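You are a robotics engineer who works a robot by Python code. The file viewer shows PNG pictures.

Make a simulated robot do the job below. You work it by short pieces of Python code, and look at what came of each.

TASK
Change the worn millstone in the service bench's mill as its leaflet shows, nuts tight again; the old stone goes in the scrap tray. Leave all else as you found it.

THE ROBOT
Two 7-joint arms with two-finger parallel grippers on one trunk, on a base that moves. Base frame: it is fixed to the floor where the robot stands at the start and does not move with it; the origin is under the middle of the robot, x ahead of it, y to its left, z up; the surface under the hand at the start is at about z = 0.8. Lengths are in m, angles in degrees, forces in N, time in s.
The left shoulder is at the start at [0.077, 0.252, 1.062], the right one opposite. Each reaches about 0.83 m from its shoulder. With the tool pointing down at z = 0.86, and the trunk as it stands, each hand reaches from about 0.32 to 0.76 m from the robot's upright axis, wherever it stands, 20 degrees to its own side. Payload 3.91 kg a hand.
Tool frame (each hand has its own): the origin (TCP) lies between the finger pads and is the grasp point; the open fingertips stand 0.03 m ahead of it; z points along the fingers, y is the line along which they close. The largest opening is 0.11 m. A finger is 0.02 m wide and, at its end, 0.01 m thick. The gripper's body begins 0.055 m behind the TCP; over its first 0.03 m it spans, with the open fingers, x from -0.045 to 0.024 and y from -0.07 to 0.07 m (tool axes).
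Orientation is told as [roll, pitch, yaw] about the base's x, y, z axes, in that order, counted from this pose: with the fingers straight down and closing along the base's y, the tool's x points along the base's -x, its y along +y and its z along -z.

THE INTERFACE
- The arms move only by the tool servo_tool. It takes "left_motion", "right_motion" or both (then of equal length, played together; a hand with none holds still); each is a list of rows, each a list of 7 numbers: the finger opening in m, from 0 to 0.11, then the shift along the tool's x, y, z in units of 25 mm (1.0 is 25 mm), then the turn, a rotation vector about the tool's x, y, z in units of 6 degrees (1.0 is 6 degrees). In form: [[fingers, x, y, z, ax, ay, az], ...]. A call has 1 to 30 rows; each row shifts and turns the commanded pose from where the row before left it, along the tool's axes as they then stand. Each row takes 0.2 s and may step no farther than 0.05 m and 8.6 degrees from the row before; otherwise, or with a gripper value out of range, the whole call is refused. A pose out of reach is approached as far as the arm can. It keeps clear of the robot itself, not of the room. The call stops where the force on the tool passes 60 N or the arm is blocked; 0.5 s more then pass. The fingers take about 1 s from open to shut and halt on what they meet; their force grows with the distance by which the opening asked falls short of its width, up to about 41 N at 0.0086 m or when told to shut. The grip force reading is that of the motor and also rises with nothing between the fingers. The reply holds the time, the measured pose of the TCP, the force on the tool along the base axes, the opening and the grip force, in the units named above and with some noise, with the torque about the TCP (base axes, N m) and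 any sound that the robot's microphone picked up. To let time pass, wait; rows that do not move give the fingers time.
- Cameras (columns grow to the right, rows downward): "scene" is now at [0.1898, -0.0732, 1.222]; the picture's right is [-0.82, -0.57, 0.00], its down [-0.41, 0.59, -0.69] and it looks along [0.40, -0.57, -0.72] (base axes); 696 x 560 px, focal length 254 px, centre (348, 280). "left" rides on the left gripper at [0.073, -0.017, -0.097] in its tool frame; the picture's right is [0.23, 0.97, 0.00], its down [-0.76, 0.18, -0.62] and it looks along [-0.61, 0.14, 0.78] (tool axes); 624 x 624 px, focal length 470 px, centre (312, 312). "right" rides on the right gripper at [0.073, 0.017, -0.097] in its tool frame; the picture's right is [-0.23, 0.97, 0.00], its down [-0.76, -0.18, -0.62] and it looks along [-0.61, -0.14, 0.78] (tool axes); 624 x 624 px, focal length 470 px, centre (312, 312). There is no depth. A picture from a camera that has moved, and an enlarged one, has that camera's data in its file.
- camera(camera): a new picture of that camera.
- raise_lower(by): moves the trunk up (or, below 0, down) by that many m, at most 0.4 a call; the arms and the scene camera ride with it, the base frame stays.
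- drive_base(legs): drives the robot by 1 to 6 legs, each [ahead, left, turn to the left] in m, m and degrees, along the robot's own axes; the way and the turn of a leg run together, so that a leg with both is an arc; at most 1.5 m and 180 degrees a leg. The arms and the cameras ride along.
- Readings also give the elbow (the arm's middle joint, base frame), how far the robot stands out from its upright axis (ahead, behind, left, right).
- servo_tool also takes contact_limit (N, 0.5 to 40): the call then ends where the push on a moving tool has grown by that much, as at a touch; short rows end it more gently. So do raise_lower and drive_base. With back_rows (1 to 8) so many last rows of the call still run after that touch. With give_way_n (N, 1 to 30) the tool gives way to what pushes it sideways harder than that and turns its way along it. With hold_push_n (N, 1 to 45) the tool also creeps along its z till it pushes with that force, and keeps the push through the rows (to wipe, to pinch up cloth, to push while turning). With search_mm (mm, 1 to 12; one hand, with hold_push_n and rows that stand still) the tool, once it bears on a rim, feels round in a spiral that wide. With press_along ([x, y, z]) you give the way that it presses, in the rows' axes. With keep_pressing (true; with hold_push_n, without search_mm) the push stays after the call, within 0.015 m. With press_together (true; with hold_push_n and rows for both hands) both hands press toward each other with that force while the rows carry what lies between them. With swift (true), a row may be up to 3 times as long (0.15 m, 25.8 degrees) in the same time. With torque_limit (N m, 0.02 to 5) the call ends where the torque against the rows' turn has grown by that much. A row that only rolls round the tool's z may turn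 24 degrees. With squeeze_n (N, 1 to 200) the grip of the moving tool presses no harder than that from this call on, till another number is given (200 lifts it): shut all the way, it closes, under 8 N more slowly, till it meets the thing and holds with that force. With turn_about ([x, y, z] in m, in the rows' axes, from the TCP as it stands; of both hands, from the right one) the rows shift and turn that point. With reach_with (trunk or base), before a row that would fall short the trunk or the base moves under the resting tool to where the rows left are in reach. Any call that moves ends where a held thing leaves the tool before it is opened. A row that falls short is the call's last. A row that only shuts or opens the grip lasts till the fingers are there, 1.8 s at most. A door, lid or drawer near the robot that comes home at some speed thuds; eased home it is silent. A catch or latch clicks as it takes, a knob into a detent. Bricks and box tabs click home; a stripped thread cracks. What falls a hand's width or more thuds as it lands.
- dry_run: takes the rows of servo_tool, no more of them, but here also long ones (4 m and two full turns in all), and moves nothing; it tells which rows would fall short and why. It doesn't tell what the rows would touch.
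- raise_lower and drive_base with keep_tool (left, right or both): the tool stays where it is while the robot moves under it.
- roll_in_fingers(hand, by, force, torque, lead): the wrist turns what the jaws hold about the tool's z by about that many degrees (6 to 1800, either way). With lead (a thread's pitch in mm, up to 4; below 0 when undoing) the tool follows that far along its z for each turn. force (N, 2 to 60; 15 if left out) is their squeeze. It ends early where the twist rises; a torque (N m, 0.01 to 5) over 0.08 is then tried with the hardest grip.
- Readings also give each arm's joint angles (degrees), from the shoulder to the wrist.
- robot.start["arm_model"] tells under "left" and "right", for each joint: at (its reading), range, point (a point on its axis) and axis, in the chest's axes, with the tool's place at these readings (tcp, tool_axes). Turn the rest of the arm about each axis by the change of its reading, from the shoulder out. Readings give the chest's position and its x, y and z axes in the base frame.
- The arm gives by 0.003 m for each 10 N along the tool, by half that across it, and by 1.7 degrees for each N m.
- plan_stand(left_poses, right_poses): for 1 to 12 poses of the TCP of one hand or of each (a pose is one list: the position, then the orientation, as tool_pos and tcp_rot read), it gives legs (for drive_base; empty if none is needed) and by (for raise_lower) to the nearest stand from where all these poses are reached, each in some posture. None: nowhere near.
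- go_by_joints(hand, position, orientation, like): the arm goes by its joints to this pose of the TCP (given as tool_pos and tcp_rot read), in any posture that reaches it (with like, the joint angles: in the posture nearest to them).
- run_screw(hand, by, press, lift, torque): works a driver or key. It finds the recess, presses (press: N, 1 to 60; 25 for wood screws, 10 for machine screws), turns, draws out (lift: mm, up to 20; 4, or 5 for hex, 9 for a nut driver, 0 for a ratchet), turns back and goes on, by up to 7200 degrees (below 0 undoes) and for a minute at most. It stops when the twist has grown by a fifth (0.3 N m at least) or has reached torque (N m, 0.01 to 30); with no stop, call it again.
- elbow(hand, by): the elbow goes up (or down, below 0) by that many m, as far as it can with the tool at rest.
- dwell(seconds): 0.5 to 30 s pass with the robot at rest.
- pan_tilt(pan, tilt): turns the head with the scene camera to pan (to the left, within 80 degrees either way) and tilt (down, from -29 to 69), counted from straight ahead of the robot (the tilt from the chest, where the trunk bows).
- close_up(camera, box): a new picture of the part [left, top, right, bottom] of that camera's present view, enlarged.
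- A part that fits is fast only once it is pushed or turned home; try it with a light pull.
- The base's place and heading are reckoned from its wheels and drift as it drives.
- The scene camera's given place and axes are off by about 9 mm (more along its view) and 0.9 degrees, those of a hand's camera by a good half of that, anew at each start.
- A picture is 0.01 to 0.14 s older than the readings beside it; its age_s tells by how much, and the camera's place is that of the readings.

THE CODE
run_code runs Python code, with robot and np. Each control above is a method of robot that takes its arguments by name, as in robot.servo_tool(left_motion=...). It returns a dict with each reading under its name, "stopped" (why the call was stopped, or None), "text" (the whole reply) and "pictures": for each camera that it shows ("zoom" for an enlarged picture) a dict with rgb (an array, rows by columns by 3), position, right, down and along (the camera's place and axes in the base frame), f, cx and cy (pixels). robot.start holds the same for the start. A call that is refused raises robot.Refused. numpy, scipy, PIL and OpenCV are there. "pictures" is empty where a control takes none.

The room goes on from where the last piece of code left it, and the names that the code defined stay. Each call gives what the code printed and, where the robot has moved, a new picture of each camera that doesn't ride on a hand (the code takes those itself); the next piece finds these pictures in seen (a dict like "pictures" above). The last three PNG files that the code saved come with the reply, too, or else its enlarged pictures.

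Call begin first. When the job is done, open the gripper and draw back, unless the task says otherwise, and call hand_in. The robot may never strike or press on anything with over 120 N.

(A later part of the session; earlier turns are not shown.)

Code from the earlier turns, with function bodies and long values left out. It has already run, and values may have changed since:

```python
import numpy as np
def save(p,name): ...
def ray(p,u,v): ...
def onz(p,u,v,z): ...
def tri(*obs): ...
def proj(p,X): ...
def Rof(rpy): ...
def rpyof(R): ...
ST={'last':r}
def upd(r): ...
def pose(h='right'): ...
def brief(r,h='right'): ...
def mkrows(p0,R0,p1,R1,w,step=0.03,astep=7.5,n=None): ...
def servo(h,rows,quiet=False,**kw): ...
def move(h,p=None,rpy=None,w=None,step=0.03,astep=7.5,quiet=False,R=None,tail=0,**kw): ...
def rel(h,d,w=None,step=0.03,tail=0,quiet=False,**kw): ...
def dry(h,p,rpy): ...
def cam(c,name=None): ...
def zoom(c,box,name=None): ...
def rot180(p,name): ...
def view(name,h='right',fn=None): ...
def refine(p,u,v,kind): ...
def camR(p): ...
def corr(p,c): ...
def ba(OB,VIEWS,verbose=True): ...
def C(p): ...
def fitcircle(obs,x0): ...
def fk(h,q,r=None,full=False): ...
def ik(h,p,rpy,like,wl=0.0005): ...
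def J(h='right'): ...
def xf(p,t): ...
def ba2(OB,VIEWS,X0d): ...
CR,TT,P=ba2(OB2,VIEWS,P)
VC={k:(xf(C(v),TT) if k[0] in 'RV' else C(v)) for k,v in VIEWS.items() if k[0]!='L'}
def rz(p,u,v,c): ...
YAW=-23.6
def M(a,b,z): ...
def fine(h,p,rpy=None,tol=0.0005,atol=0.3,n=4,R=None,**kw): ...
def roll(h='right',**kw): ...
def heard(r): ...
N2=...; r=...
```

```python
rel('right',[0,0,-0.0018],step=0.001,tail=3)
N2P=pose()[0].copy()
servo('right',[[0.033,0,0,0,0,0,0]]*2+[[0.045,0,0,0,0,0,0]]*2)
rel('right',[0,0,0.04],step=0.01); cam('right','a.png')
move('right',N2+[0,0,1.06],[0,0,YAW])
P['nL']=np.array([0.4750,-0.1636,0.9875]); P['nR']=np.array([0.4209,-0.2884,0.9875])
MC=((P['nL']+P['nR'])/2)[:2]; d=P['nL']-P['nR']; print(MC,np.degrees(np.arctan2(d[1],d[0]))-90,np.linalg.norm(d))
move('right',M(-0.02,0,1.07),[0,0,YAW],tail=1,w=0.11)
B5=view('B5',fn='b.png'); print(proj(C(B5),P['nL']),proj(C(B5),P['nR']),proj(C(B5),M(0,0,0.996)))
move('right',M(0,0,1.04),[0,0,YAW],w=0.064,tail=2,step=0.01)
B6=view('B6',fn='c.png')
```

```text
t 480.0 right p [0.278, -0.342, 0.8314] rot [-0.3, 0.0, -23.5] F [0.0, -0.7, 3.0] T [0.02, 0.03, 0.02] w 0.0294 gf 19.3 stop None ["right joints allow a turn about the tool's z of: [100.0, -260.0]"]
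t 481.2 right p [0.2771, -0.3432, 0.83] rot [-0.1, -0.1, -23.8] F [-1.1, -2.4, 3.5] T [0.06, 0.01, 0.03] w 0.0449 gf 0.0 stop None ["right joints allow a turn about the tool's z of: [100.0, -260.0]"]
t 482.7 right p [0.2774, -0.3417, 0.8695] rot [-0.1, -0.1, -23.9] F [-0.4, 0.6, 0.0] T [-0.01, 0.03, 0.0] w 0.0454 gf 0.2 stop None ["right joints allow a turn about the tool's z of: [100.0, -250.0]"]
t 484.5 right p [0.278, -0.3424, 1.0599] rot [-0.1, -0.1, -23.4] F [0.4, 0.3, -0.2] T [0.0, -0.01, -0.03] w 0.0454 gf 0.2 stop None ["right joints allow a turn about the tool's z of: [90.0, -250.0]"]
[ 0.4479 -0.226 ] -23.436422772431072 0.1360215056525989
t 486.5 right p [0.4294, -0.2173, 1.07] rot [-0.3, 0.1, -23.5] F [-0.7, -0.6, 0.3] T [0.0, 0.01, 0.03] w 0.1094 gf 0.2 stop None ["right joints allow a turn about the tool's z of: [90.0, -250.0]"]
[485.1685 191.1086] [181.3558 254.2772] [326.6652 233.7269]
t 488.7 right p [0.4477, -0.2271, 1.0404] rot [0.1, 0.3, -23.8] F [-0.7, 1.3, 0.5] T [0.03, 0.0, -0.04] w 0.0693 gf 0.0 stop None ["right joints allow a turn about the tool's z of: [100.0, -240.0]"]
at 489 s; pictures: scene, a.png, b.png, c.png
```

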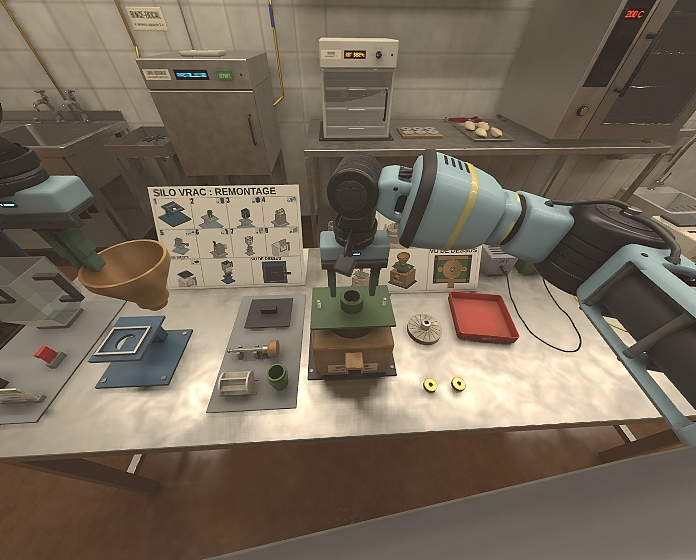

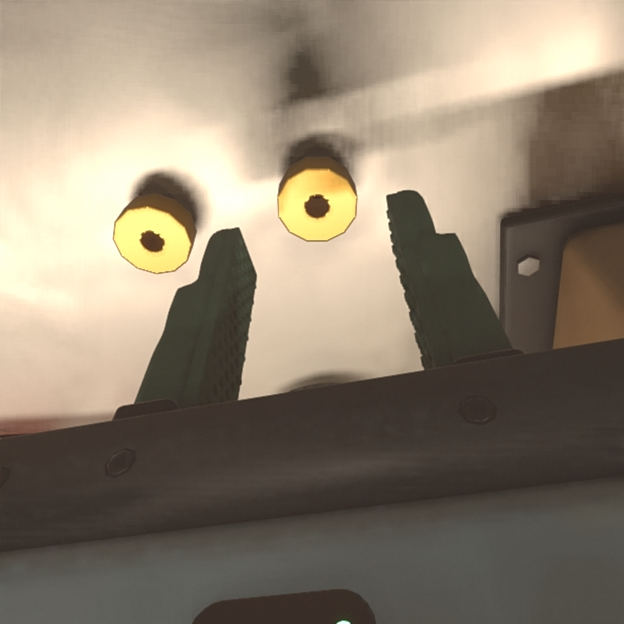

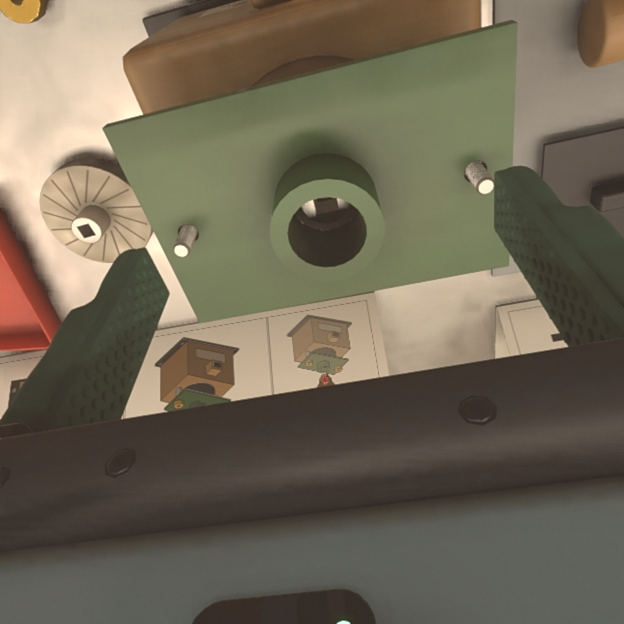

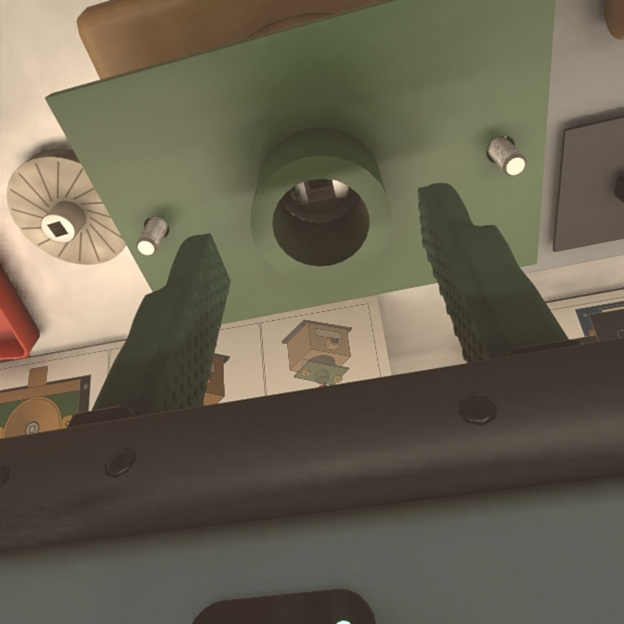

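```python
print(proj(C(B6),P['nL']),proj(C(B6),P['nR']),proj(C(B6),M(0,0,0.996)))
for v,a,b in [(B5,(485.5,186.5),(181,250.5)),(B6,(515,166),(145,247.5))]:
    print(onz(C(v),*refine(v,*a,'b')[0],0.9875),onz(C(v),*refine(v,*b,'b')[0],0.9875))
move('right',M(0,0,1.0065),[0,0,YAW],w=0.064,step=0.004,contact_limit=5,tail=2)
servo('right',[[0.0,0,0,0,0,0,0]]*4,squeeze_n=15)
r=upd(robot.dwell(seconds=0.6)); brief(r)
cam('right','b.png'); z=zoom('scene',[300,255,410,345],'c.png')
```

```text
[513.4396 168.9884] [144.1055 249.6067] [318.6611 222.7172]
[ 0.4735 -0.1625  0.9875] [ 0.4196 -0.2872  0.9875]
[ 0.4746 -0.1626  0.9875] [ 0.4209 -0.2873  0.9875]
t 491.5 right p [0.4486, -0.2266, 1.0068] rot [0.0, -0.3, -23.7] F [-0.6, 0.3, 0.0] T [0.01, -0.02, -0.01] w 0.0646 gf 0.1 stop None ["right joints allow a turn about the tool's z of: [100.0, -240.0]"]
t 493.7 right p [0.4488, -0.2266, 1.0067] rot [0.0, -0.3, -23.7] F [0.4, 0.4, -0.1] T [-0.03, 0.0, -0.02] w 0.0479 gf 12.1 stop None ["right joints allow a turn about the tool's z of: [100.0, -240.0]"]
t 494.3 right p [0.4488, -0.2266, 1.0067] rot [0.0, -0.3, -23.7] F [-0.3, 0.2, 0.5] T [0.01, 0.04, -0.05] w 0.0479 gf 12.1 stop None []
at 494 s; pictures: scene, b.png, c.png
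```

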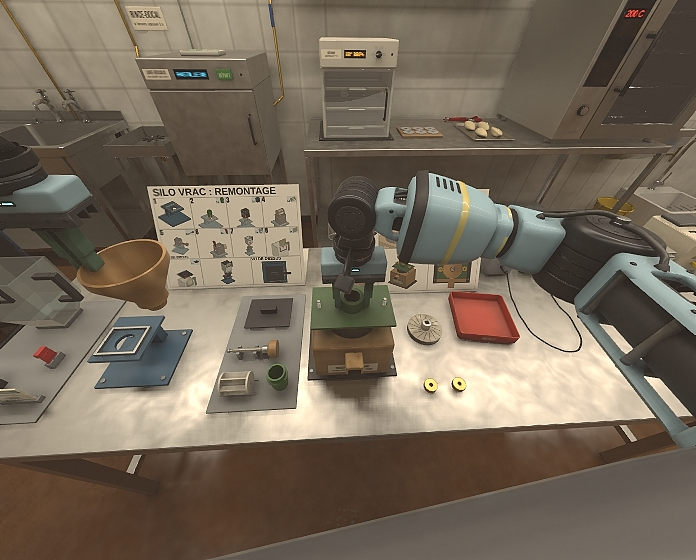

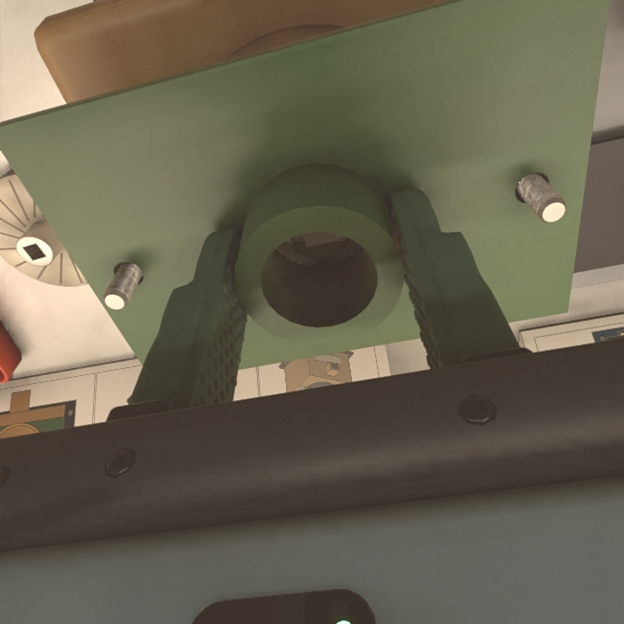

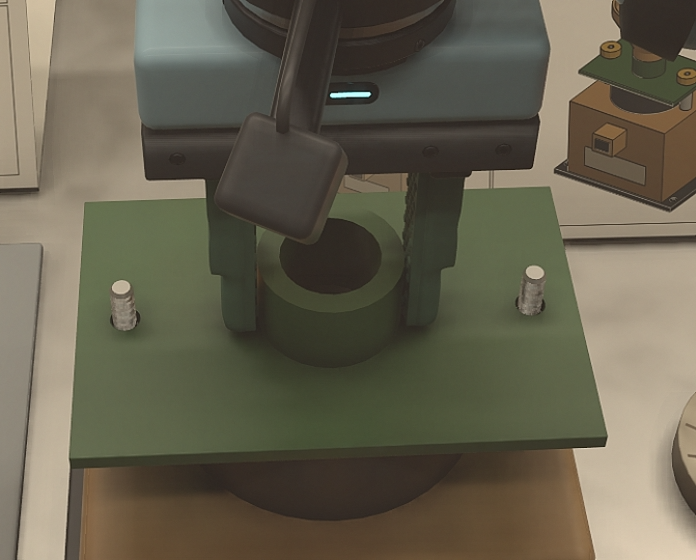

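```python
servo('right',[[0.0,0,0,0,0,0,0]]*4,squeeze_n=35)
COV0=view('COV0'); COV_POSE=pose(); brief(ST['last'])
r=rel('right',[0,0,0.012],step=0.002,tail=3,contact_limit=12)
cam('right','a.png')
if not r['stopped']:
    r=rel('right',[0,0,0.025],step=0.003,tail=3,contact_limit=8)
COV1=view('COV1',fn='b.png'); brief(ST['last']); z=zoom('scene',[300,245,410,345],'c.png')
```

```text
t 495.2 right p [0.4487, -0.2266, 1.0067] rot [0.0, -0.3, -23.7] F [-0.5, 0.3, 0.0] T [0.0, -0.02, 0.01] w 0.0475 gf 31.8 stop None ["right joints allow a turn about the tool's z of: [100.0, -240.0]"]
t 495.7 right p [0.4487, -0.2266, 1.0067] rot [0.0, -0.3, -23.7] F [-0.1, 0.2, 0.4] T [0.01, 0.02, -0.01] w 0.0475 gf 32.5 stop None []
t 497.9 right p [0.4479, -0.2267, 1.0177] rot [0.0, -0.3, -23.7] F [0.0, 0.1, -5.9] T [-0.05, -0.01, 0.03] w 0.0475 gf 32.0 stop None ["right joints allow a turn about the tool's z of: [100.0, -240.0]"]
t 500.5 right p [0.447, -0.2262, 1.0427] rot [-0.1, -0.3, -23.7] F [0.6, -0.4, -4.8] T [0.01, -0.01, 0.01] w 0.0475 gf 32.3 stop None ["right joints allow a turn about the tool's z of: [100.0, -240.0]"]
t 501.0 right p [0.4469, -0.2263, 1.0426] rot [-0.1, -0.3, -23.7] F [0.3, -0.1, -5.1] T [-0.04, -0.02, 0.03] w 0.0475 gf 32.6 stop None []
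at 501 s; pictures: scene, a.png, b.png, c.png
```

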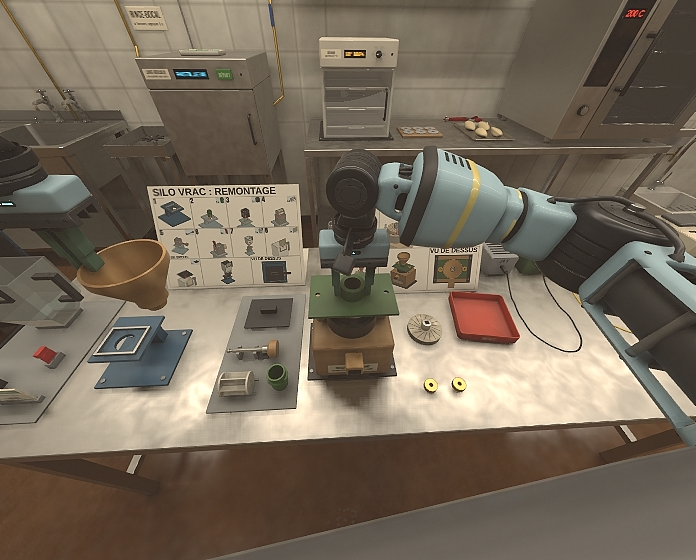

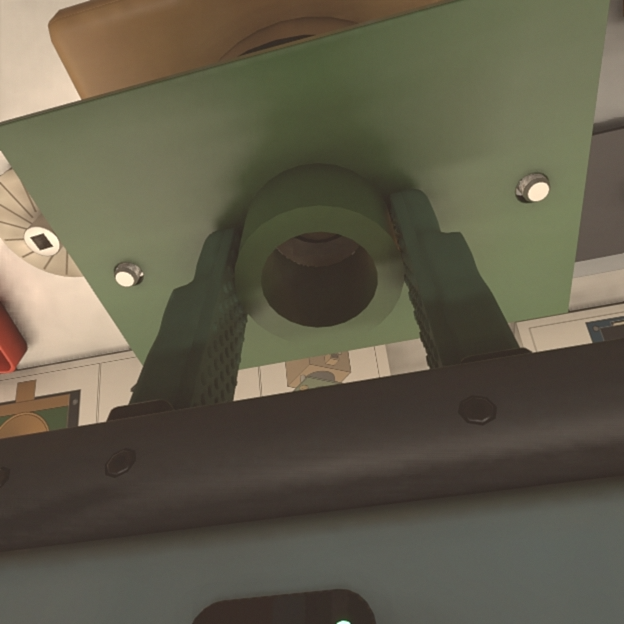

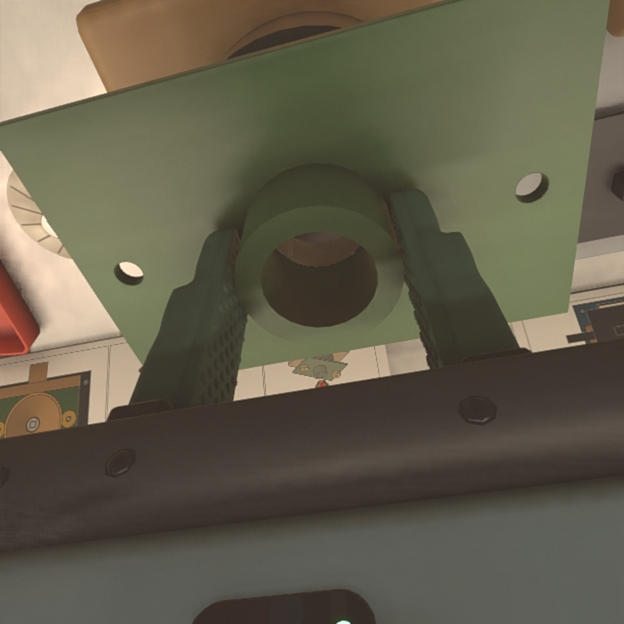

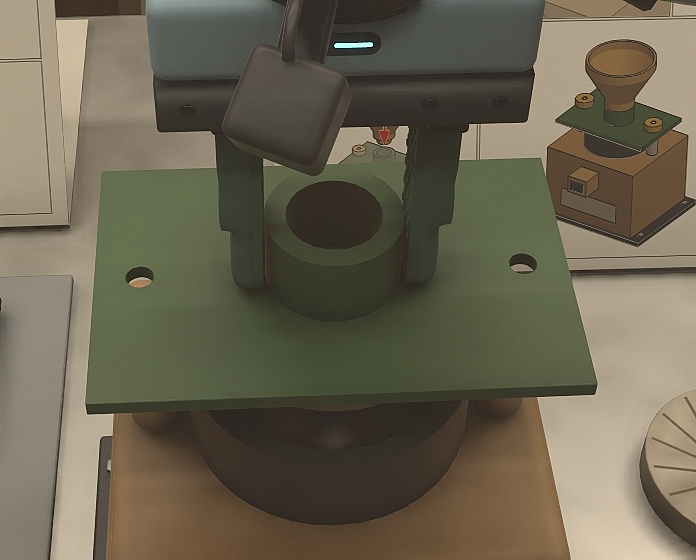

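```python
rel('right',[0,0,0.04],step=0.01)
z=zoom('scene',[300,235,410,345],'a.png')
CV=M(-0.105,-0.385,0)
move('right',CV+[0,0,1.06],[0,0,YAW],step=0.02)
z=zoom('scene',[300,255,410,345],'b.png')
move('right',CV+[0,0,0.885],[0,0,YAW],step=0.02,tail=2); J()
rel('right',[0,0,-0.05],step=0.002,contact_limit=4)
r=upd(robot.dwell(seconds=0.6)); brief(r)
cam('right','c.png')
```

```text
t 502.4 right p [0.4471, -0.2257, 1.0828] rot [-0.1, -0.3, -23.7] F [0.0, -0.9, -5.6] T [0.01, 0.0, 0.01] w 0.0475 gf 31.9 stop None ["right joints allow a turn about the tool's z of: [90.0, -240.0]"]
t 507.0 right p [0.1995, -0.5375, 1.0587] rot [0.1, -0.1, -23.1] F [-0.1, 0.9, -5.4] T [0.0, -0.01, -0.03] w 0.0475 gf 31.7 stop None ["right joints allow a turn about the tool's z of: [130.0, -200.0]"]
t 509.4 right p [0.1973, -0.536, 0.8857] rot [0.2, -0.1, -23.7] F [0.2, -0.1, -5.8] T [0.03, -0.02, -0.01] w 0.0475 gf 32.2 stop None ["right joints allow a turn about the tool's z of: [130.0, -210.0]"]
[78.3, 86.5, -83.7, 116.2, 77.5, -69.7, 38.6] [-0.0875, -0.5823, 1.1888] [0.0205, -0.0059, 1.2156]
t 513.5 right p [0.1972, -0.5357, 0.856] rot [0.2, 0.0, -23.7] F [0.3, -0.2, -5.4] T [0.0, 0.0, 0.01] w 0.0475 gf 32.1 stop stopped in row 18 (right hand): the force on the tool changed by as much as was asked; the commanded pose now lies on the row's line, as far along as the tool got ["right joints allow a turn about the tool's z of: [130.0, -210.0]", "stopped in row 18 (right hand): the force on the tool changed by as much as was asked; the commanded pose now lies on the row's line, as far along as the tool got"]
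t 514.1 right p [0.1973, -0.5357, 0.8561] rot [0.2, -0.1, -23.7] F [0.4, -0.3, -4.6] T [0.02, 0.01, 0.01] w 0.0475 gf 31.8 stop None []
at 514 s; pictures: scene, a.png, b.png, c.png
```

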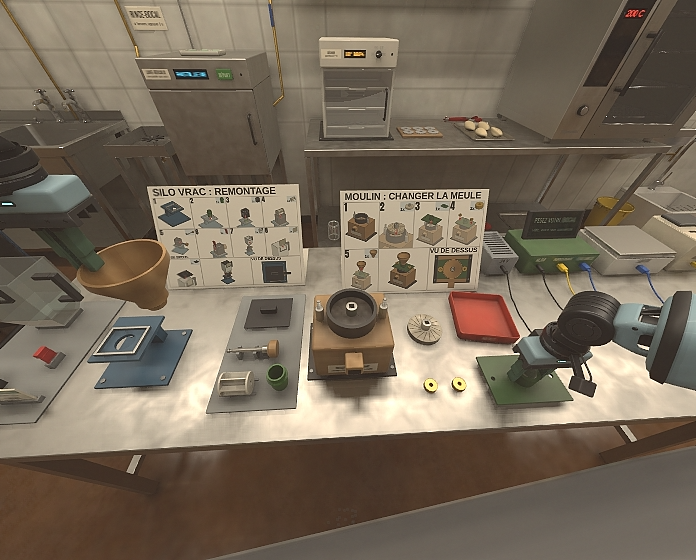

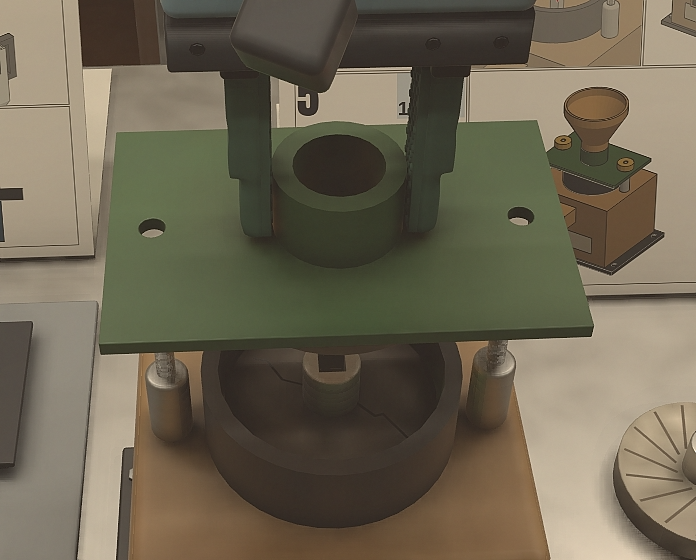

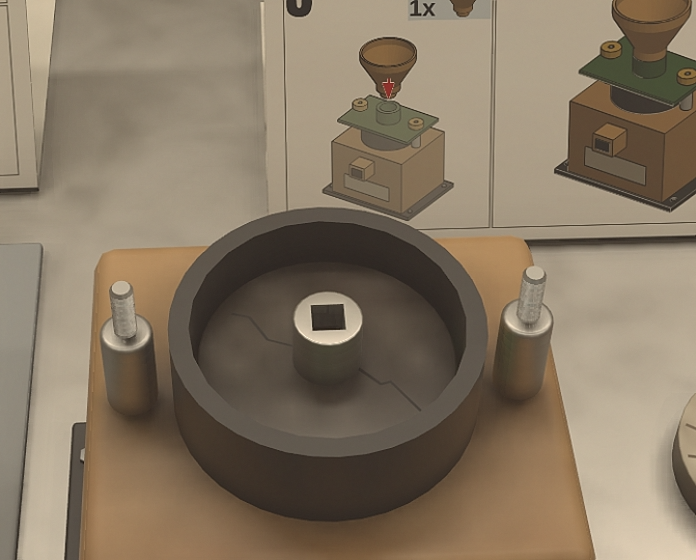

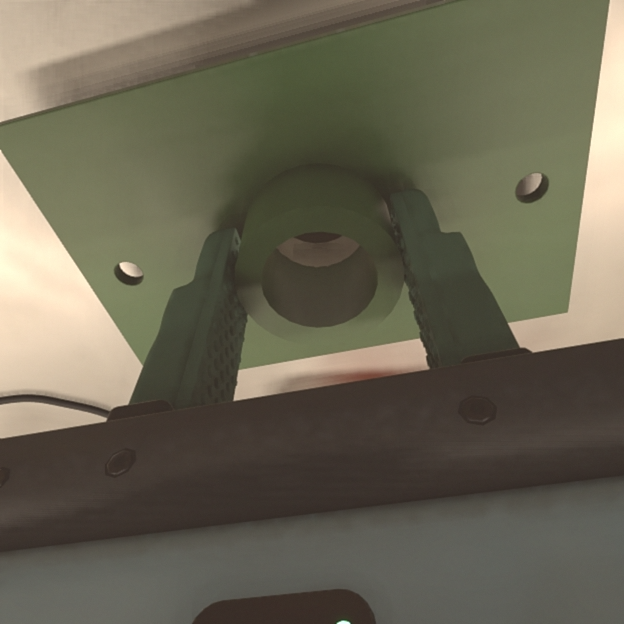

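```python
def settle(h='right',target=0.0,dz=0.0007,n=10):
    for i in range(n):
        r=rel(h,[0,0,-dz],tail=4,quiet=True)
        print('  z',r[h+'_tool_pos'],'F',r[h+'_force'],'T',r[h+'_ft_torque'],heard(r))
        if r[h+'_force'][2]>target: break
    return r
settle(target=-0.8)
CV_POSE=pose()
servo('right',[[0.05,0,0,0,0,0,0]]*2+[[0.064,0,0,0,0,0,0]]*2)
cam('right','a.png')
rel('right',[0,0,0.05],step=0.01)
move('right',M(-0.07,-0.3,1.03),[0,0,YAW]); J()
move('right',M(-0.01,0.0,1.06),[0,0,YAW],w=0.07,tail=1); J()
D1=view('D1',fn='b.png'); u,v=proj(C(D1),M(0,0,0.965)); DZ1=zoom('right',[u-52,v-52,u+52,v+52],'c.png')
```

```text
z [0.1975, -0.5358, 0.8559] F [0.2, -0.1, -3.6] T [-0.04, 0.0, -0.03] []
  z [0.1973, -0.536, 0.8561] F [0.8, -0.5, 1.1] T [-0.19, 0.09, 0.02] []
t 518.1 right p [0.1974, -0.5363, 0.8563] rot [0.1, -0.1, -23.8] F [0.3, 0.7, -0.8] T [0.0, 0.01, -0.01] w 0.0644 gf 0.0 stop None ["right joints allow a turn about the tool's z of: [130.0, -210.0]"]
t 519.7 right p [0.1989, -0.536, 0.9048] rot [0.1, -0.1, -23.8] F [0.2, 0.0, 0.3] T [0.03, -0.03, 0.0] w 0.0644 gf 0.1 stop None ["right joints allow a turn about the tool's z of: [130.0, -210.0]"]
t 521.3 right p [0.2632, -0.4728, 1.0286] rot [0.1, 0.1, -23.6] F [-0.2, -0.2, -0.1] T [0.04, -0.01, -0.01] w 0.0644 gf 0.0 stop None ["right joints allow a turn about the tool's z of: [120.0, -220.0]"]
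[90.3, 75.4, -68.1, 120.2, 88.7, -96.3, 50.7] [-0.0207, -0.587, 1.1869] [0.0205, -0.0056, 1.2156]
t 524.0 right p [0.4375, -0.2227, 1.0606] rot [0.1, 0.1, -23.6] F [-0.5, -0.1, 0.4] T [-0.01, -0.03, -0.01] w 0.0702 gf 0.0 stop None ["right joints allow a turn about the tool's z of: [90.0, -250.0]"]
[104.6, 24.0, -78.1, 95.1, 87.9, -100.7, 77.4] [0.2342, -0.448, 1.1965] [0.0198, -0.0066, 1.2153]
at 525 s; pictures: scene, a.png, b.png, c.png
```

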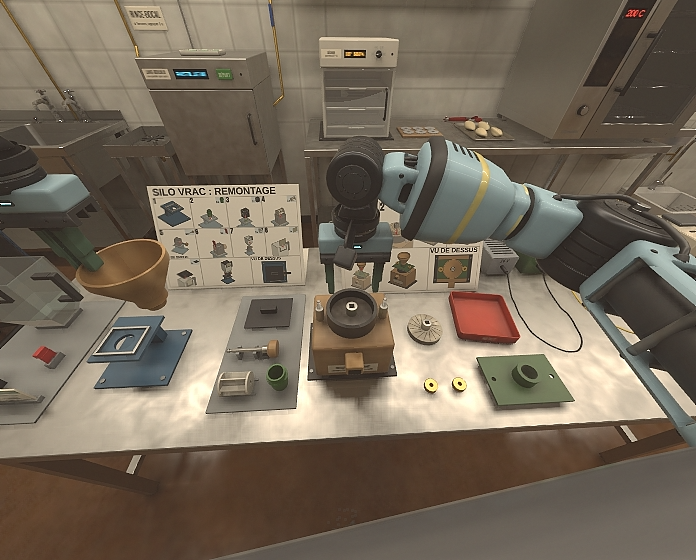

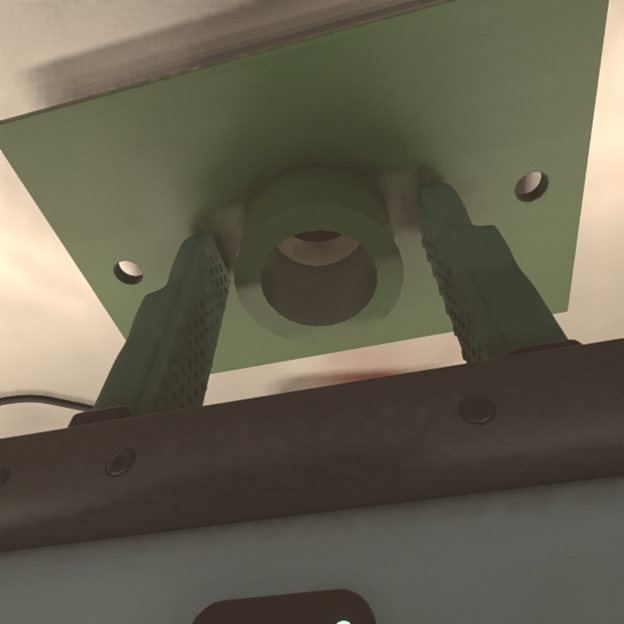

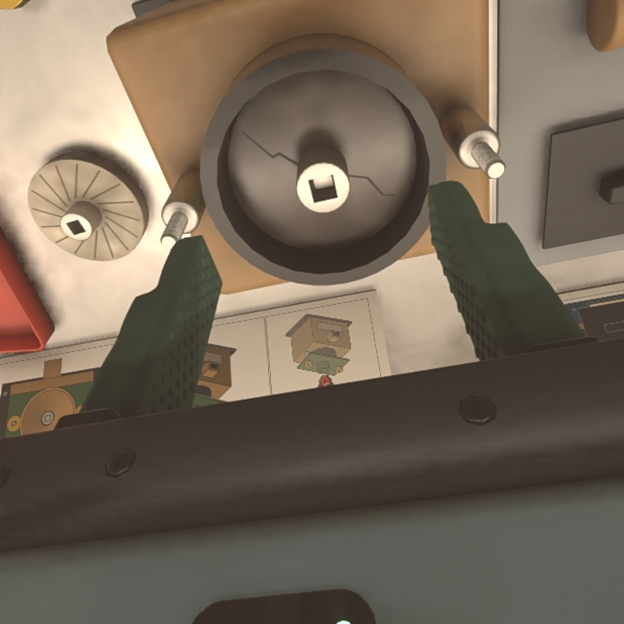

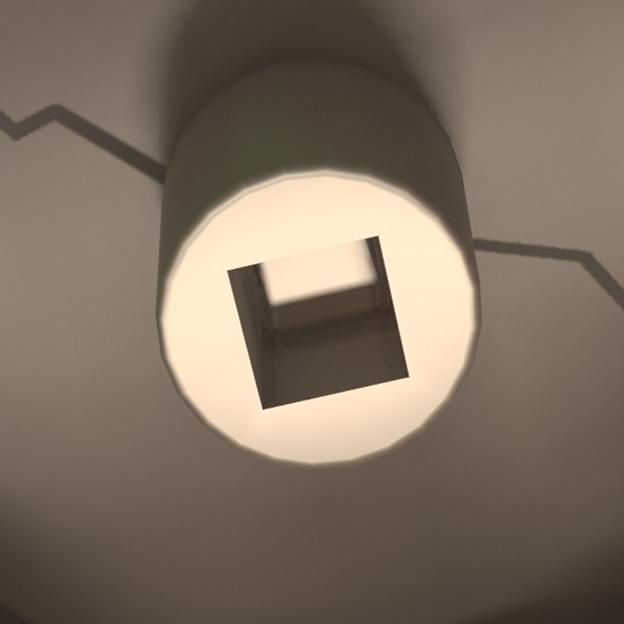

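```python
move('right',M(0,-0.04,1.05),[0,0,YAW+70],w=0.07,tail=1)
D2=view('D2',fn='a.png'); u,v=proj(C(D2),M(0,0,0.965)); DZ2=zoom('right',[u-52,v-52,u+52,v+52],'b.png')
sq=[(228,270),(378,236),(409,377),(263,409)]
def sqinfo(z,cs,zz):
    X=np.array([onz(C(z),*c,zz) for c in cs]); e=np.roll(X,-1,0)-X
    ang=(np.degrees(np.arctan2(e[:,1],e[:,0]))-YAW+45)%90-45
    print('centre',X.mean(0),'sides',np.linalg.norm(e,axis=1),'ang rel',ang,ang.mean()); return X.mean(0),ang.mean()
sqinfo(DZ1,sq,0.966)
print({k:v for k,v in DZ1.items() if k!='rgb'})
```

```text
t 526.9 right p [0.4341, -0.2646, 1.0513] rot [0.1, -0.1, 46.5] F [0.5, 0.7, 0.9] T [-0.01, 0.0, 0.04] w 0.0702 gf 0.0 stop None ["right joints allow a turn about the tool's z of: [170.0, -170.0]"]
centre [ 0.4484 -0.2258  0.966 ] sides [0.0112 0.0112 0.0112 0.0112] ang rel [-0.0243  0.2596 -0.0265  0.0322] 0.06024139715407628
{'position': array([ 0.3784, -0.1779,  1.157 ]), 'right': array([0.5998, 0.8002, 0.001 ]), 'down': array([ 0.6274, -0.471 ,  0.6201]), 'along': array([ 0.4966, -0.3713, -0.7845]), 'f': 2818.7, 'cx': 252.0, 'cy': 1062.0, 'age_s': 0.039}
at 527 s; pictures: scene, a.png, b.png
```

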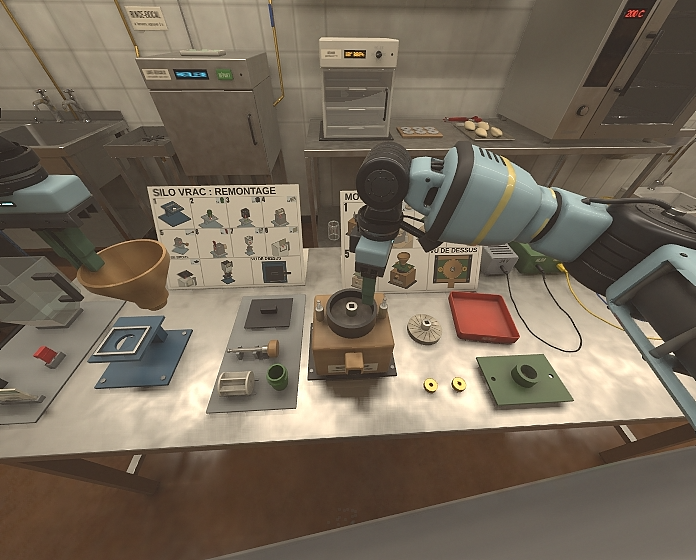

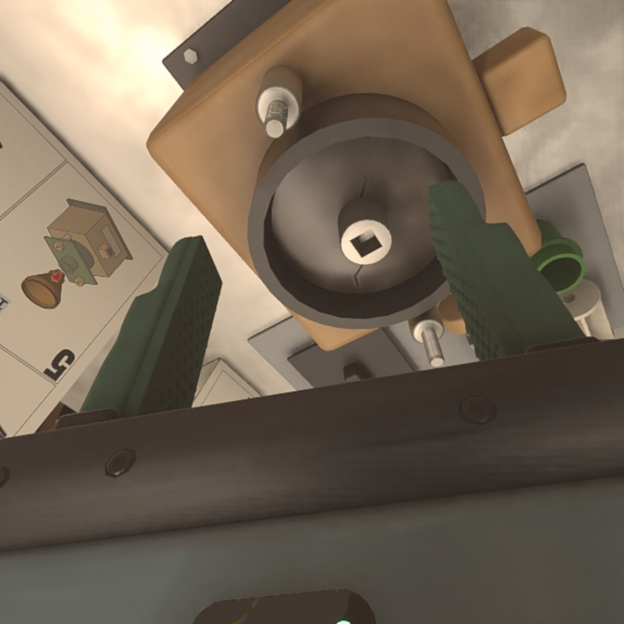

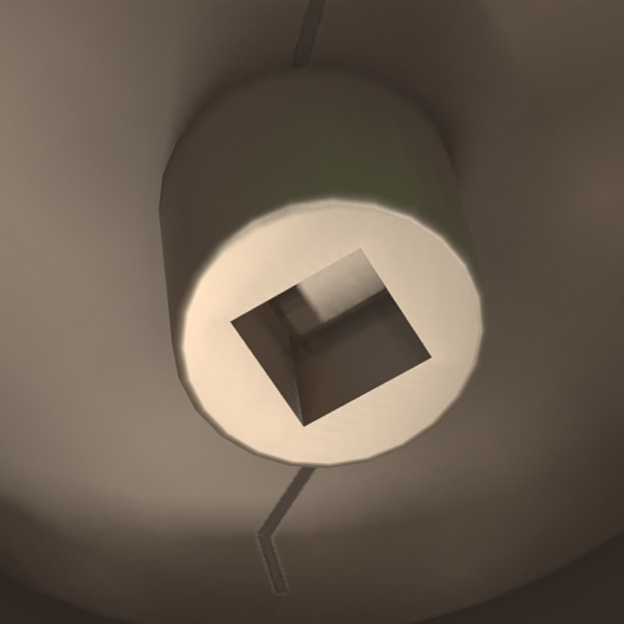

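```python
sq2=[(231,322),(361,248),(432,357),(303,426)]
sqinfo(DZ2,sq2,0.966)
c1=np.mean(sq,0);c2=np.mean(sq2,0)
print(tri((C(DZ1),*c1),(C(DZ2),*c2)))
for i in range(4):
    print([tri((C(DZ1),*sq[i]),(C(DZ2),*sq2[j])) for j in range(4) if tri((C(DZ1),*sq[i]),(C(DZ2),*sq2[j]))[1][0]<0.001])
print('hub',fitcircle([(C(DZ1),*uv) for uv in [(157,318),(481,318),(320,169),(320,465)]]+[(C(DZ2),*uv) for uv in [(180,345),(484,325),(340,198),(325,466)]],[0.448,-0.226,0.966,0.012]))
print('crack',tri((C(D1),383,195),(C(D2),355,276)),tri((C(D1),395,196),(C(D2),358,286)))
print('ring',fitcircle([(C(D1),*uv) for uv in [(200,175),(445,160),(325,48),(325,285)]]+[(C(D2),*uv) for uv in [(248,228),(370,118),(365,328)]],[0.448,-0.226,0.966,0.055]))
print('ring in',fitcircle([(C(D1),*uv) for uv in [(217,175),(430,160),(325,69),(325,272)]]+[(C(D2),*uv) for uv in [(263,228),(370,136),(365,318)]],[0.448,-0.226,0.966,0.048]))
print('studs',tri((C(D1),495.5,170),(C(D2),437.5,362)),tri((C(D2),276,128),(C(B6),145,247.5)))
```

```text
centre [ 0.4483 -0.224   0.966 ] sides [0.0114 0.0114 0.0115 0.0113] ang rel [ 0.5288  0.089  -0.1773 -0.0704] 0.09253705187773065
(array([ 0.4473, -0.2251,  0.9685]), [0.0001, 0.0001])
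[(array([ 0.44  , -0.228 ,  0.9685]), [0.0002, 0.0002])]
[(array([ 0.4443, -0.2178,  0.9689]), [0.0001, 0.0001])]
[(array([ 0.4547, -0.2223,  0.9686]), [0.0, 0.0])]
[(array([ 0.4503, -0.2324,  0.9685]), [0.0001, 0.0001])]
hub (array([ 0.4473, -0.2251,  0.9683,  0.0116]), array([ 0.1,  0.2, -0.3, -0.1, -0.1,  0. ,  0.2,  0. ]))
crack (array([ 0.4754, -0.2087,  0.9472]), [0.0, 0.0]) (array([ 0.4789, -0.2042,  0.9486]), [0.0002, 0.0002])
ring (array([ 0.4473, -0.2254,  0.9651,  0.0539]), array([-0.3, -0.3, -0. , -0.2,  0.1,  0.3,  0.4]))
ring in (array([ 0.4478, -0.225 ,  0.9637,  0.0471]), array([ 0. , -0.1, -0.4, -0.7,  0.3,  0.3,  0.6]))
studs (array([ 0.4732, -0.1632,  0.9891]), [0.0001, 0.0001]) (array([ 0.4202, -0.2879,  0.9866]), [0.0004, 0.0004])
at 527 s; pictures: none, as the robot has not moved
```

```python
SC=np.array([0.4476,-0.2255])
move('right',[*SC,1.03],[0,0,YAW],w=0.04,tail=2)
move('right',[*SC,0.9825],[0,0,YAW],w=0.04,step=0.004,contact_limit=5,tail=2)
cam('right','a.png')
servo('right',[[0.0,0,0,0,0,0,0]]*4,squeeze_n=15)
r=upd(robot.dwell(seconds=0.6)); brief(r)
cam('right','b.png'); z=zoom('scene',[300,255,410,345],'c.png')
```

```text
t 529.9 right p [0.4472, -0.2245, 1.0297] rot [-0.4, -0.2, -23.7] F [-0.4, -0.9, -0.4] T [0.02, 0.01, 0.01] w 0.0403 gf 0.0 stop None ["right joints allow a turn about the tool's z of: [100.0, -240.0]"]
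t 532.9 right p [0.4476, -0.225, 0.9824] rot [0.1, 0.1, -23.5] F [0.0, 0.0, -0.6] T [0.01, -0.01, 0.0] w 0.0403 gf 0.1 stop None ["right joints allow a turn about the tool's z of: [100.0, -240.0]"]
t 535.1 right p [0.4476, -0.2254, 0.9823] rot [0.0, 0.1, -23.5] F [0.5, 0.6, 0.0] T [0.01, 0.04, -0.02] w 0.0237 gf 12.0 stop None ["right joints allow a turn about the tool's z of: [100.0, -240.0]"]
t 535.7 right p [0.4476, -0.2254, 0.9823] rot [0.0, 0.1, -23.5] F [-0.8, 0.8, 0.1] T [-0.04, 0.0, -0.06] w 0.0237 gf 11.7 stop None []
at 536 s; pictures: scene, a.png, b.png, c.png
```

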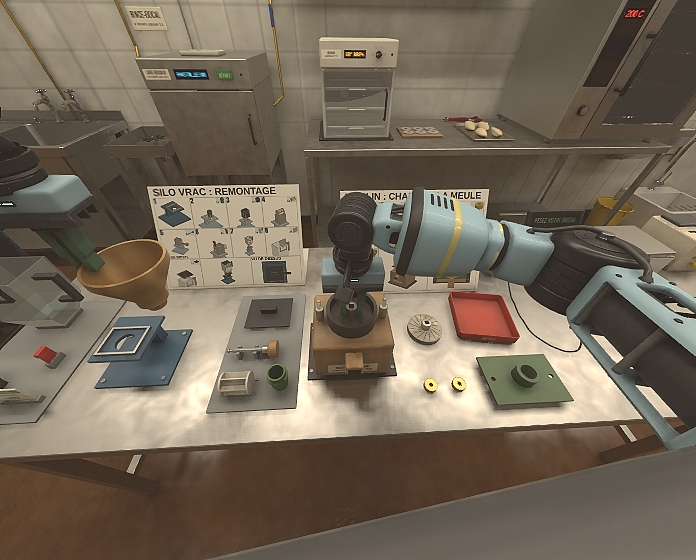

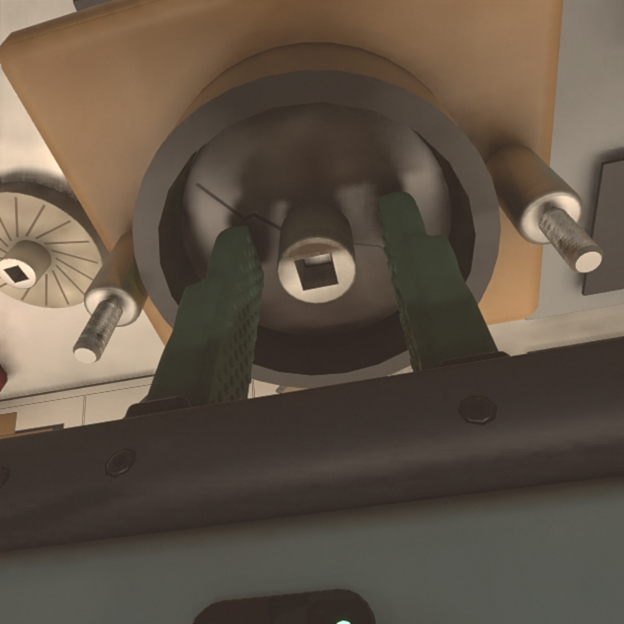

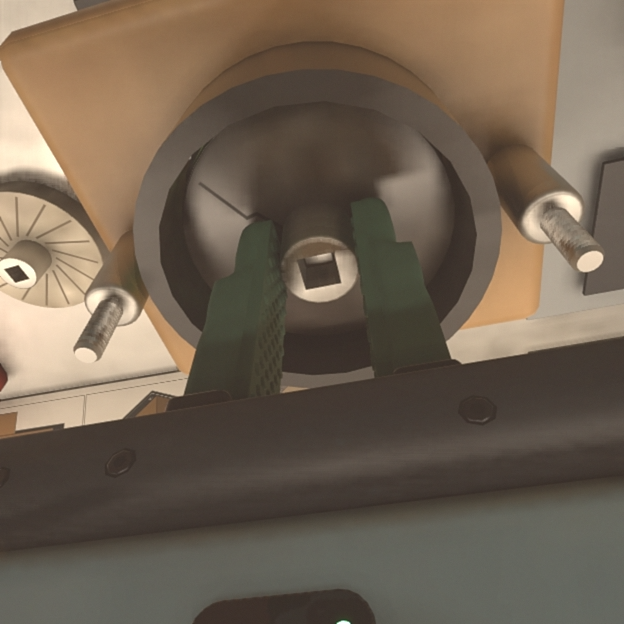

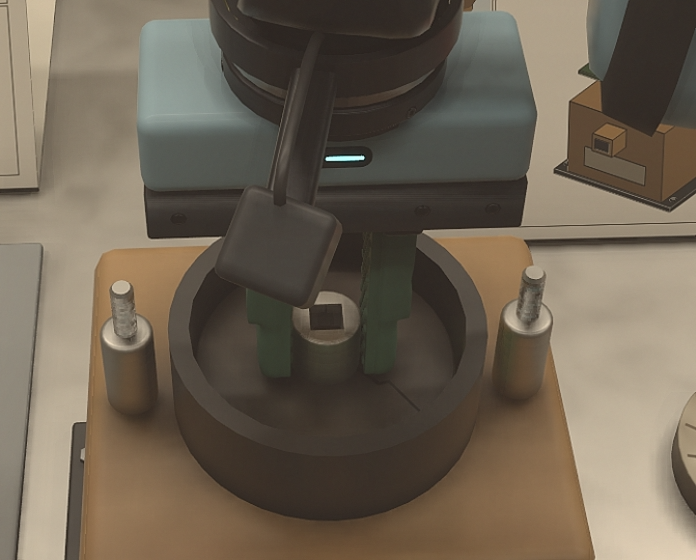

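```python
servo('right',[[0.0,0,0,0,0,0,0]]*4,squeeze_n=35)
OLD0=view('OLD0'); OLD_POSE=pose(); OLDZ0=zoom('right',[268,216,372,320],'a.png')
r=rel('right',[0,0,0.012],step=0.002,tail=3,contact_limit=12)
if not r['stopped']:
    r=rel('right',[0,0,0.02],step=0.002,tail=3,contact_limit=8)
OLD1=view('OLD1',fn='b.png'); OLD_POSE1=pose()
if not r['stopped']:
    r=rel('right',[0,0,0.04],step=0.004,tail=3,contact_limit=8)
z=zoom('scene',[300,245,410,345],'c.png')
```

```text
t 536.6 right p [0.4476, -0.2254, 0.9823] rot [0.0, 0.1, -23.5] F [-0.1, 0.5, -0.5] T [0.02, 0.01, -0.01] w 0.0232 gf 31.4 stop None ["right joints allow a turn about the tool's z of: [100.0, -240.0]"]
t 539.3 right p [0.4475, -0.2268, 0.9933] rot [0.0, 0.1, -23.5] F [0.5, 0.0, -2.9] T [-0.02, -0.01, 0.01] w 0.0232 gf 31.9 stop None ["right joints allow a turn about the tool's z of: [100.0, -240.0]"]
t 542.1 right p [0.4482, -0.2263, 1.0146] rot [0.0, 0.1, -23.5] F [0.1, 0.2, -3.3] T [0.01, 0.02, -0.04] w 0.0232 gf 31.2 stop None ["right joints allow a turn about the tool's z of: [100.0, -240.0]"]
t 545.6 right p [0.4483, -0.2259, 1.0547] rot [0.1, 0.1, -23.7] F [0.5, 0.4, -2.0] T [0.02, 0.02, 0.01] w 0.0232 gf 31.8 stop None ["right joints allow a turn about the tool's z of: [100.0, -240.0]"]
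at 546 s; pictures: scene, a.png, b.png, c.png
```

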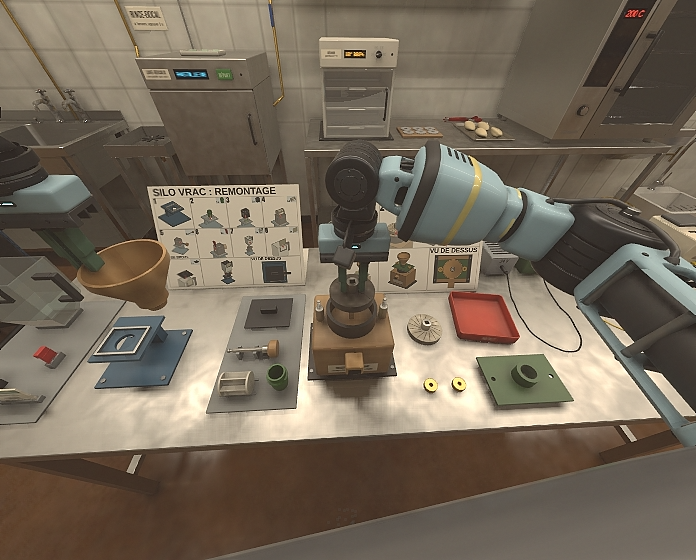

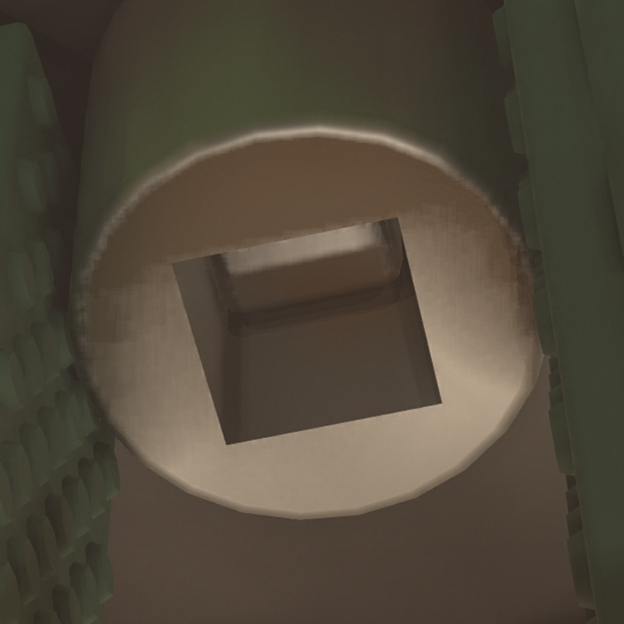

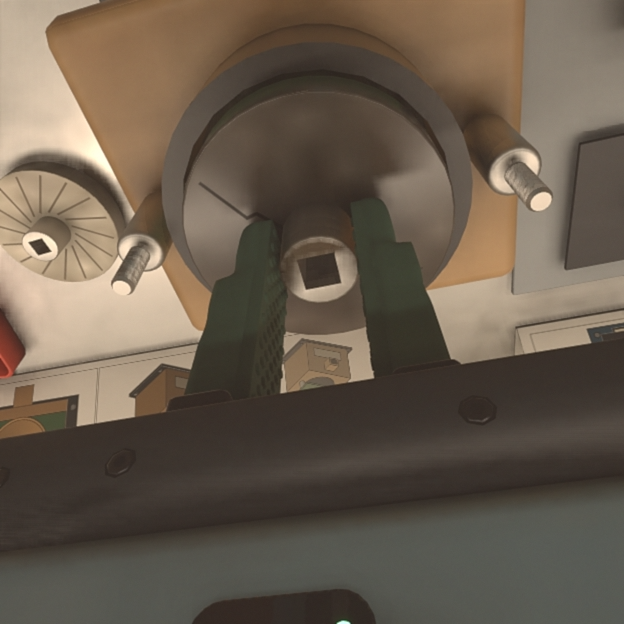

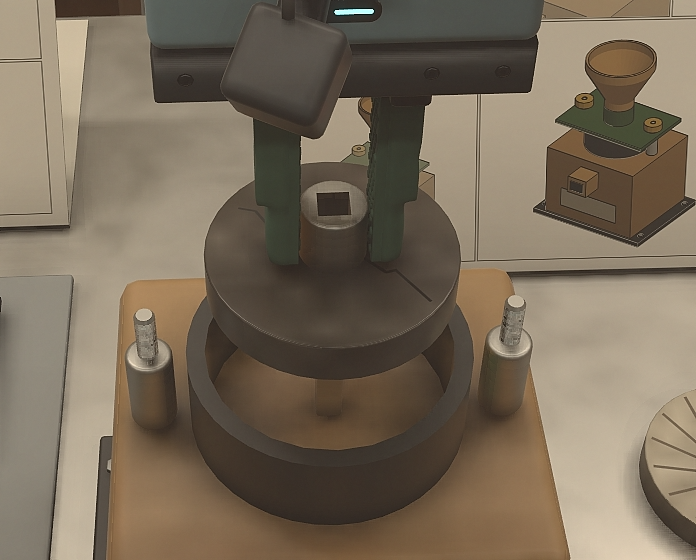

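```python
c1=tri((VC['V8'],309,217),(VC['A1'],222,142),(VC['A6'],155,136)); print(c1)
zz=c1[0][2]
TC=np.array([onz(VC['V8'],*uv,0.822) for uv in [(308,216),(442,239),(405,339),(289,323)]]); print(TC,TC.mean(0))
TR=TC.mean(0)*[1,1,0]
rel('right',[0,0,0.015],step=0.01)
move('right',TR+[0,0,1.05],[0,0,YAW],step=0.02)
move('right',TR+[0,0,0.90],[0,0,YAW],step=0.02,tail=2); J()
cam('right','a.png'); z=zoom('scene',[430,260,550,360],'b.png')
```

```text
(array([ 0.3483, -0.4872,  0.829 ]), [0.0028, 0.0029, 0.0054])
[[ 0.3458 -0.4921  0.822 ]
 [ 0.4706 -0.575   0.822 ]
 [ 0.3929 -0.7026  0.822 ]
 [ 0.2658 -0.6192  0.822 ]] [ 0.3688 -0.5972  0.822 ]
t 546.4 right p [0.4466, -0.2265, 1.0692] rot [0.1, 0.0, -23.5] F [-0.6, 0.0, -2.7] T [0.02, 0.0, -0.01] w 0.0232 gf 31.3 stop None ["right joints allow a turn about the tool's z of: [90.0, -240.0]"]
t 550.6 right p [0.3689, -0.5945, 1.0501] rot [0.1, 0.0, -23.5] F [0.0, 0.6, -3.3] T [-0.01, -0.01, -0.03] w 0.0232 gf 32.2 stop None ["right joints allow a turn about the tool's z of: [140.0, -190.0]"]
t 552.6 right p [0.3701, -0.5996, 0.901] rot [0.1, 0.0, -23.5] F [-0.2, -0.5, -2.6] T [0.01, 0.03, -0.04] w 0.0232 gf 31.6 stop None ["right joints allow a turn about the tool's z of: [150.0, -190.0]"]
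[87.2, 58.2, -79.4, 74.2, 81.6, -80.4, 22.4] [0.0656, -0.5643, 1.1468] [0.0188, -0.0054, 1.2169]
at 553 s; pictures: scene, a.png, b.png
```

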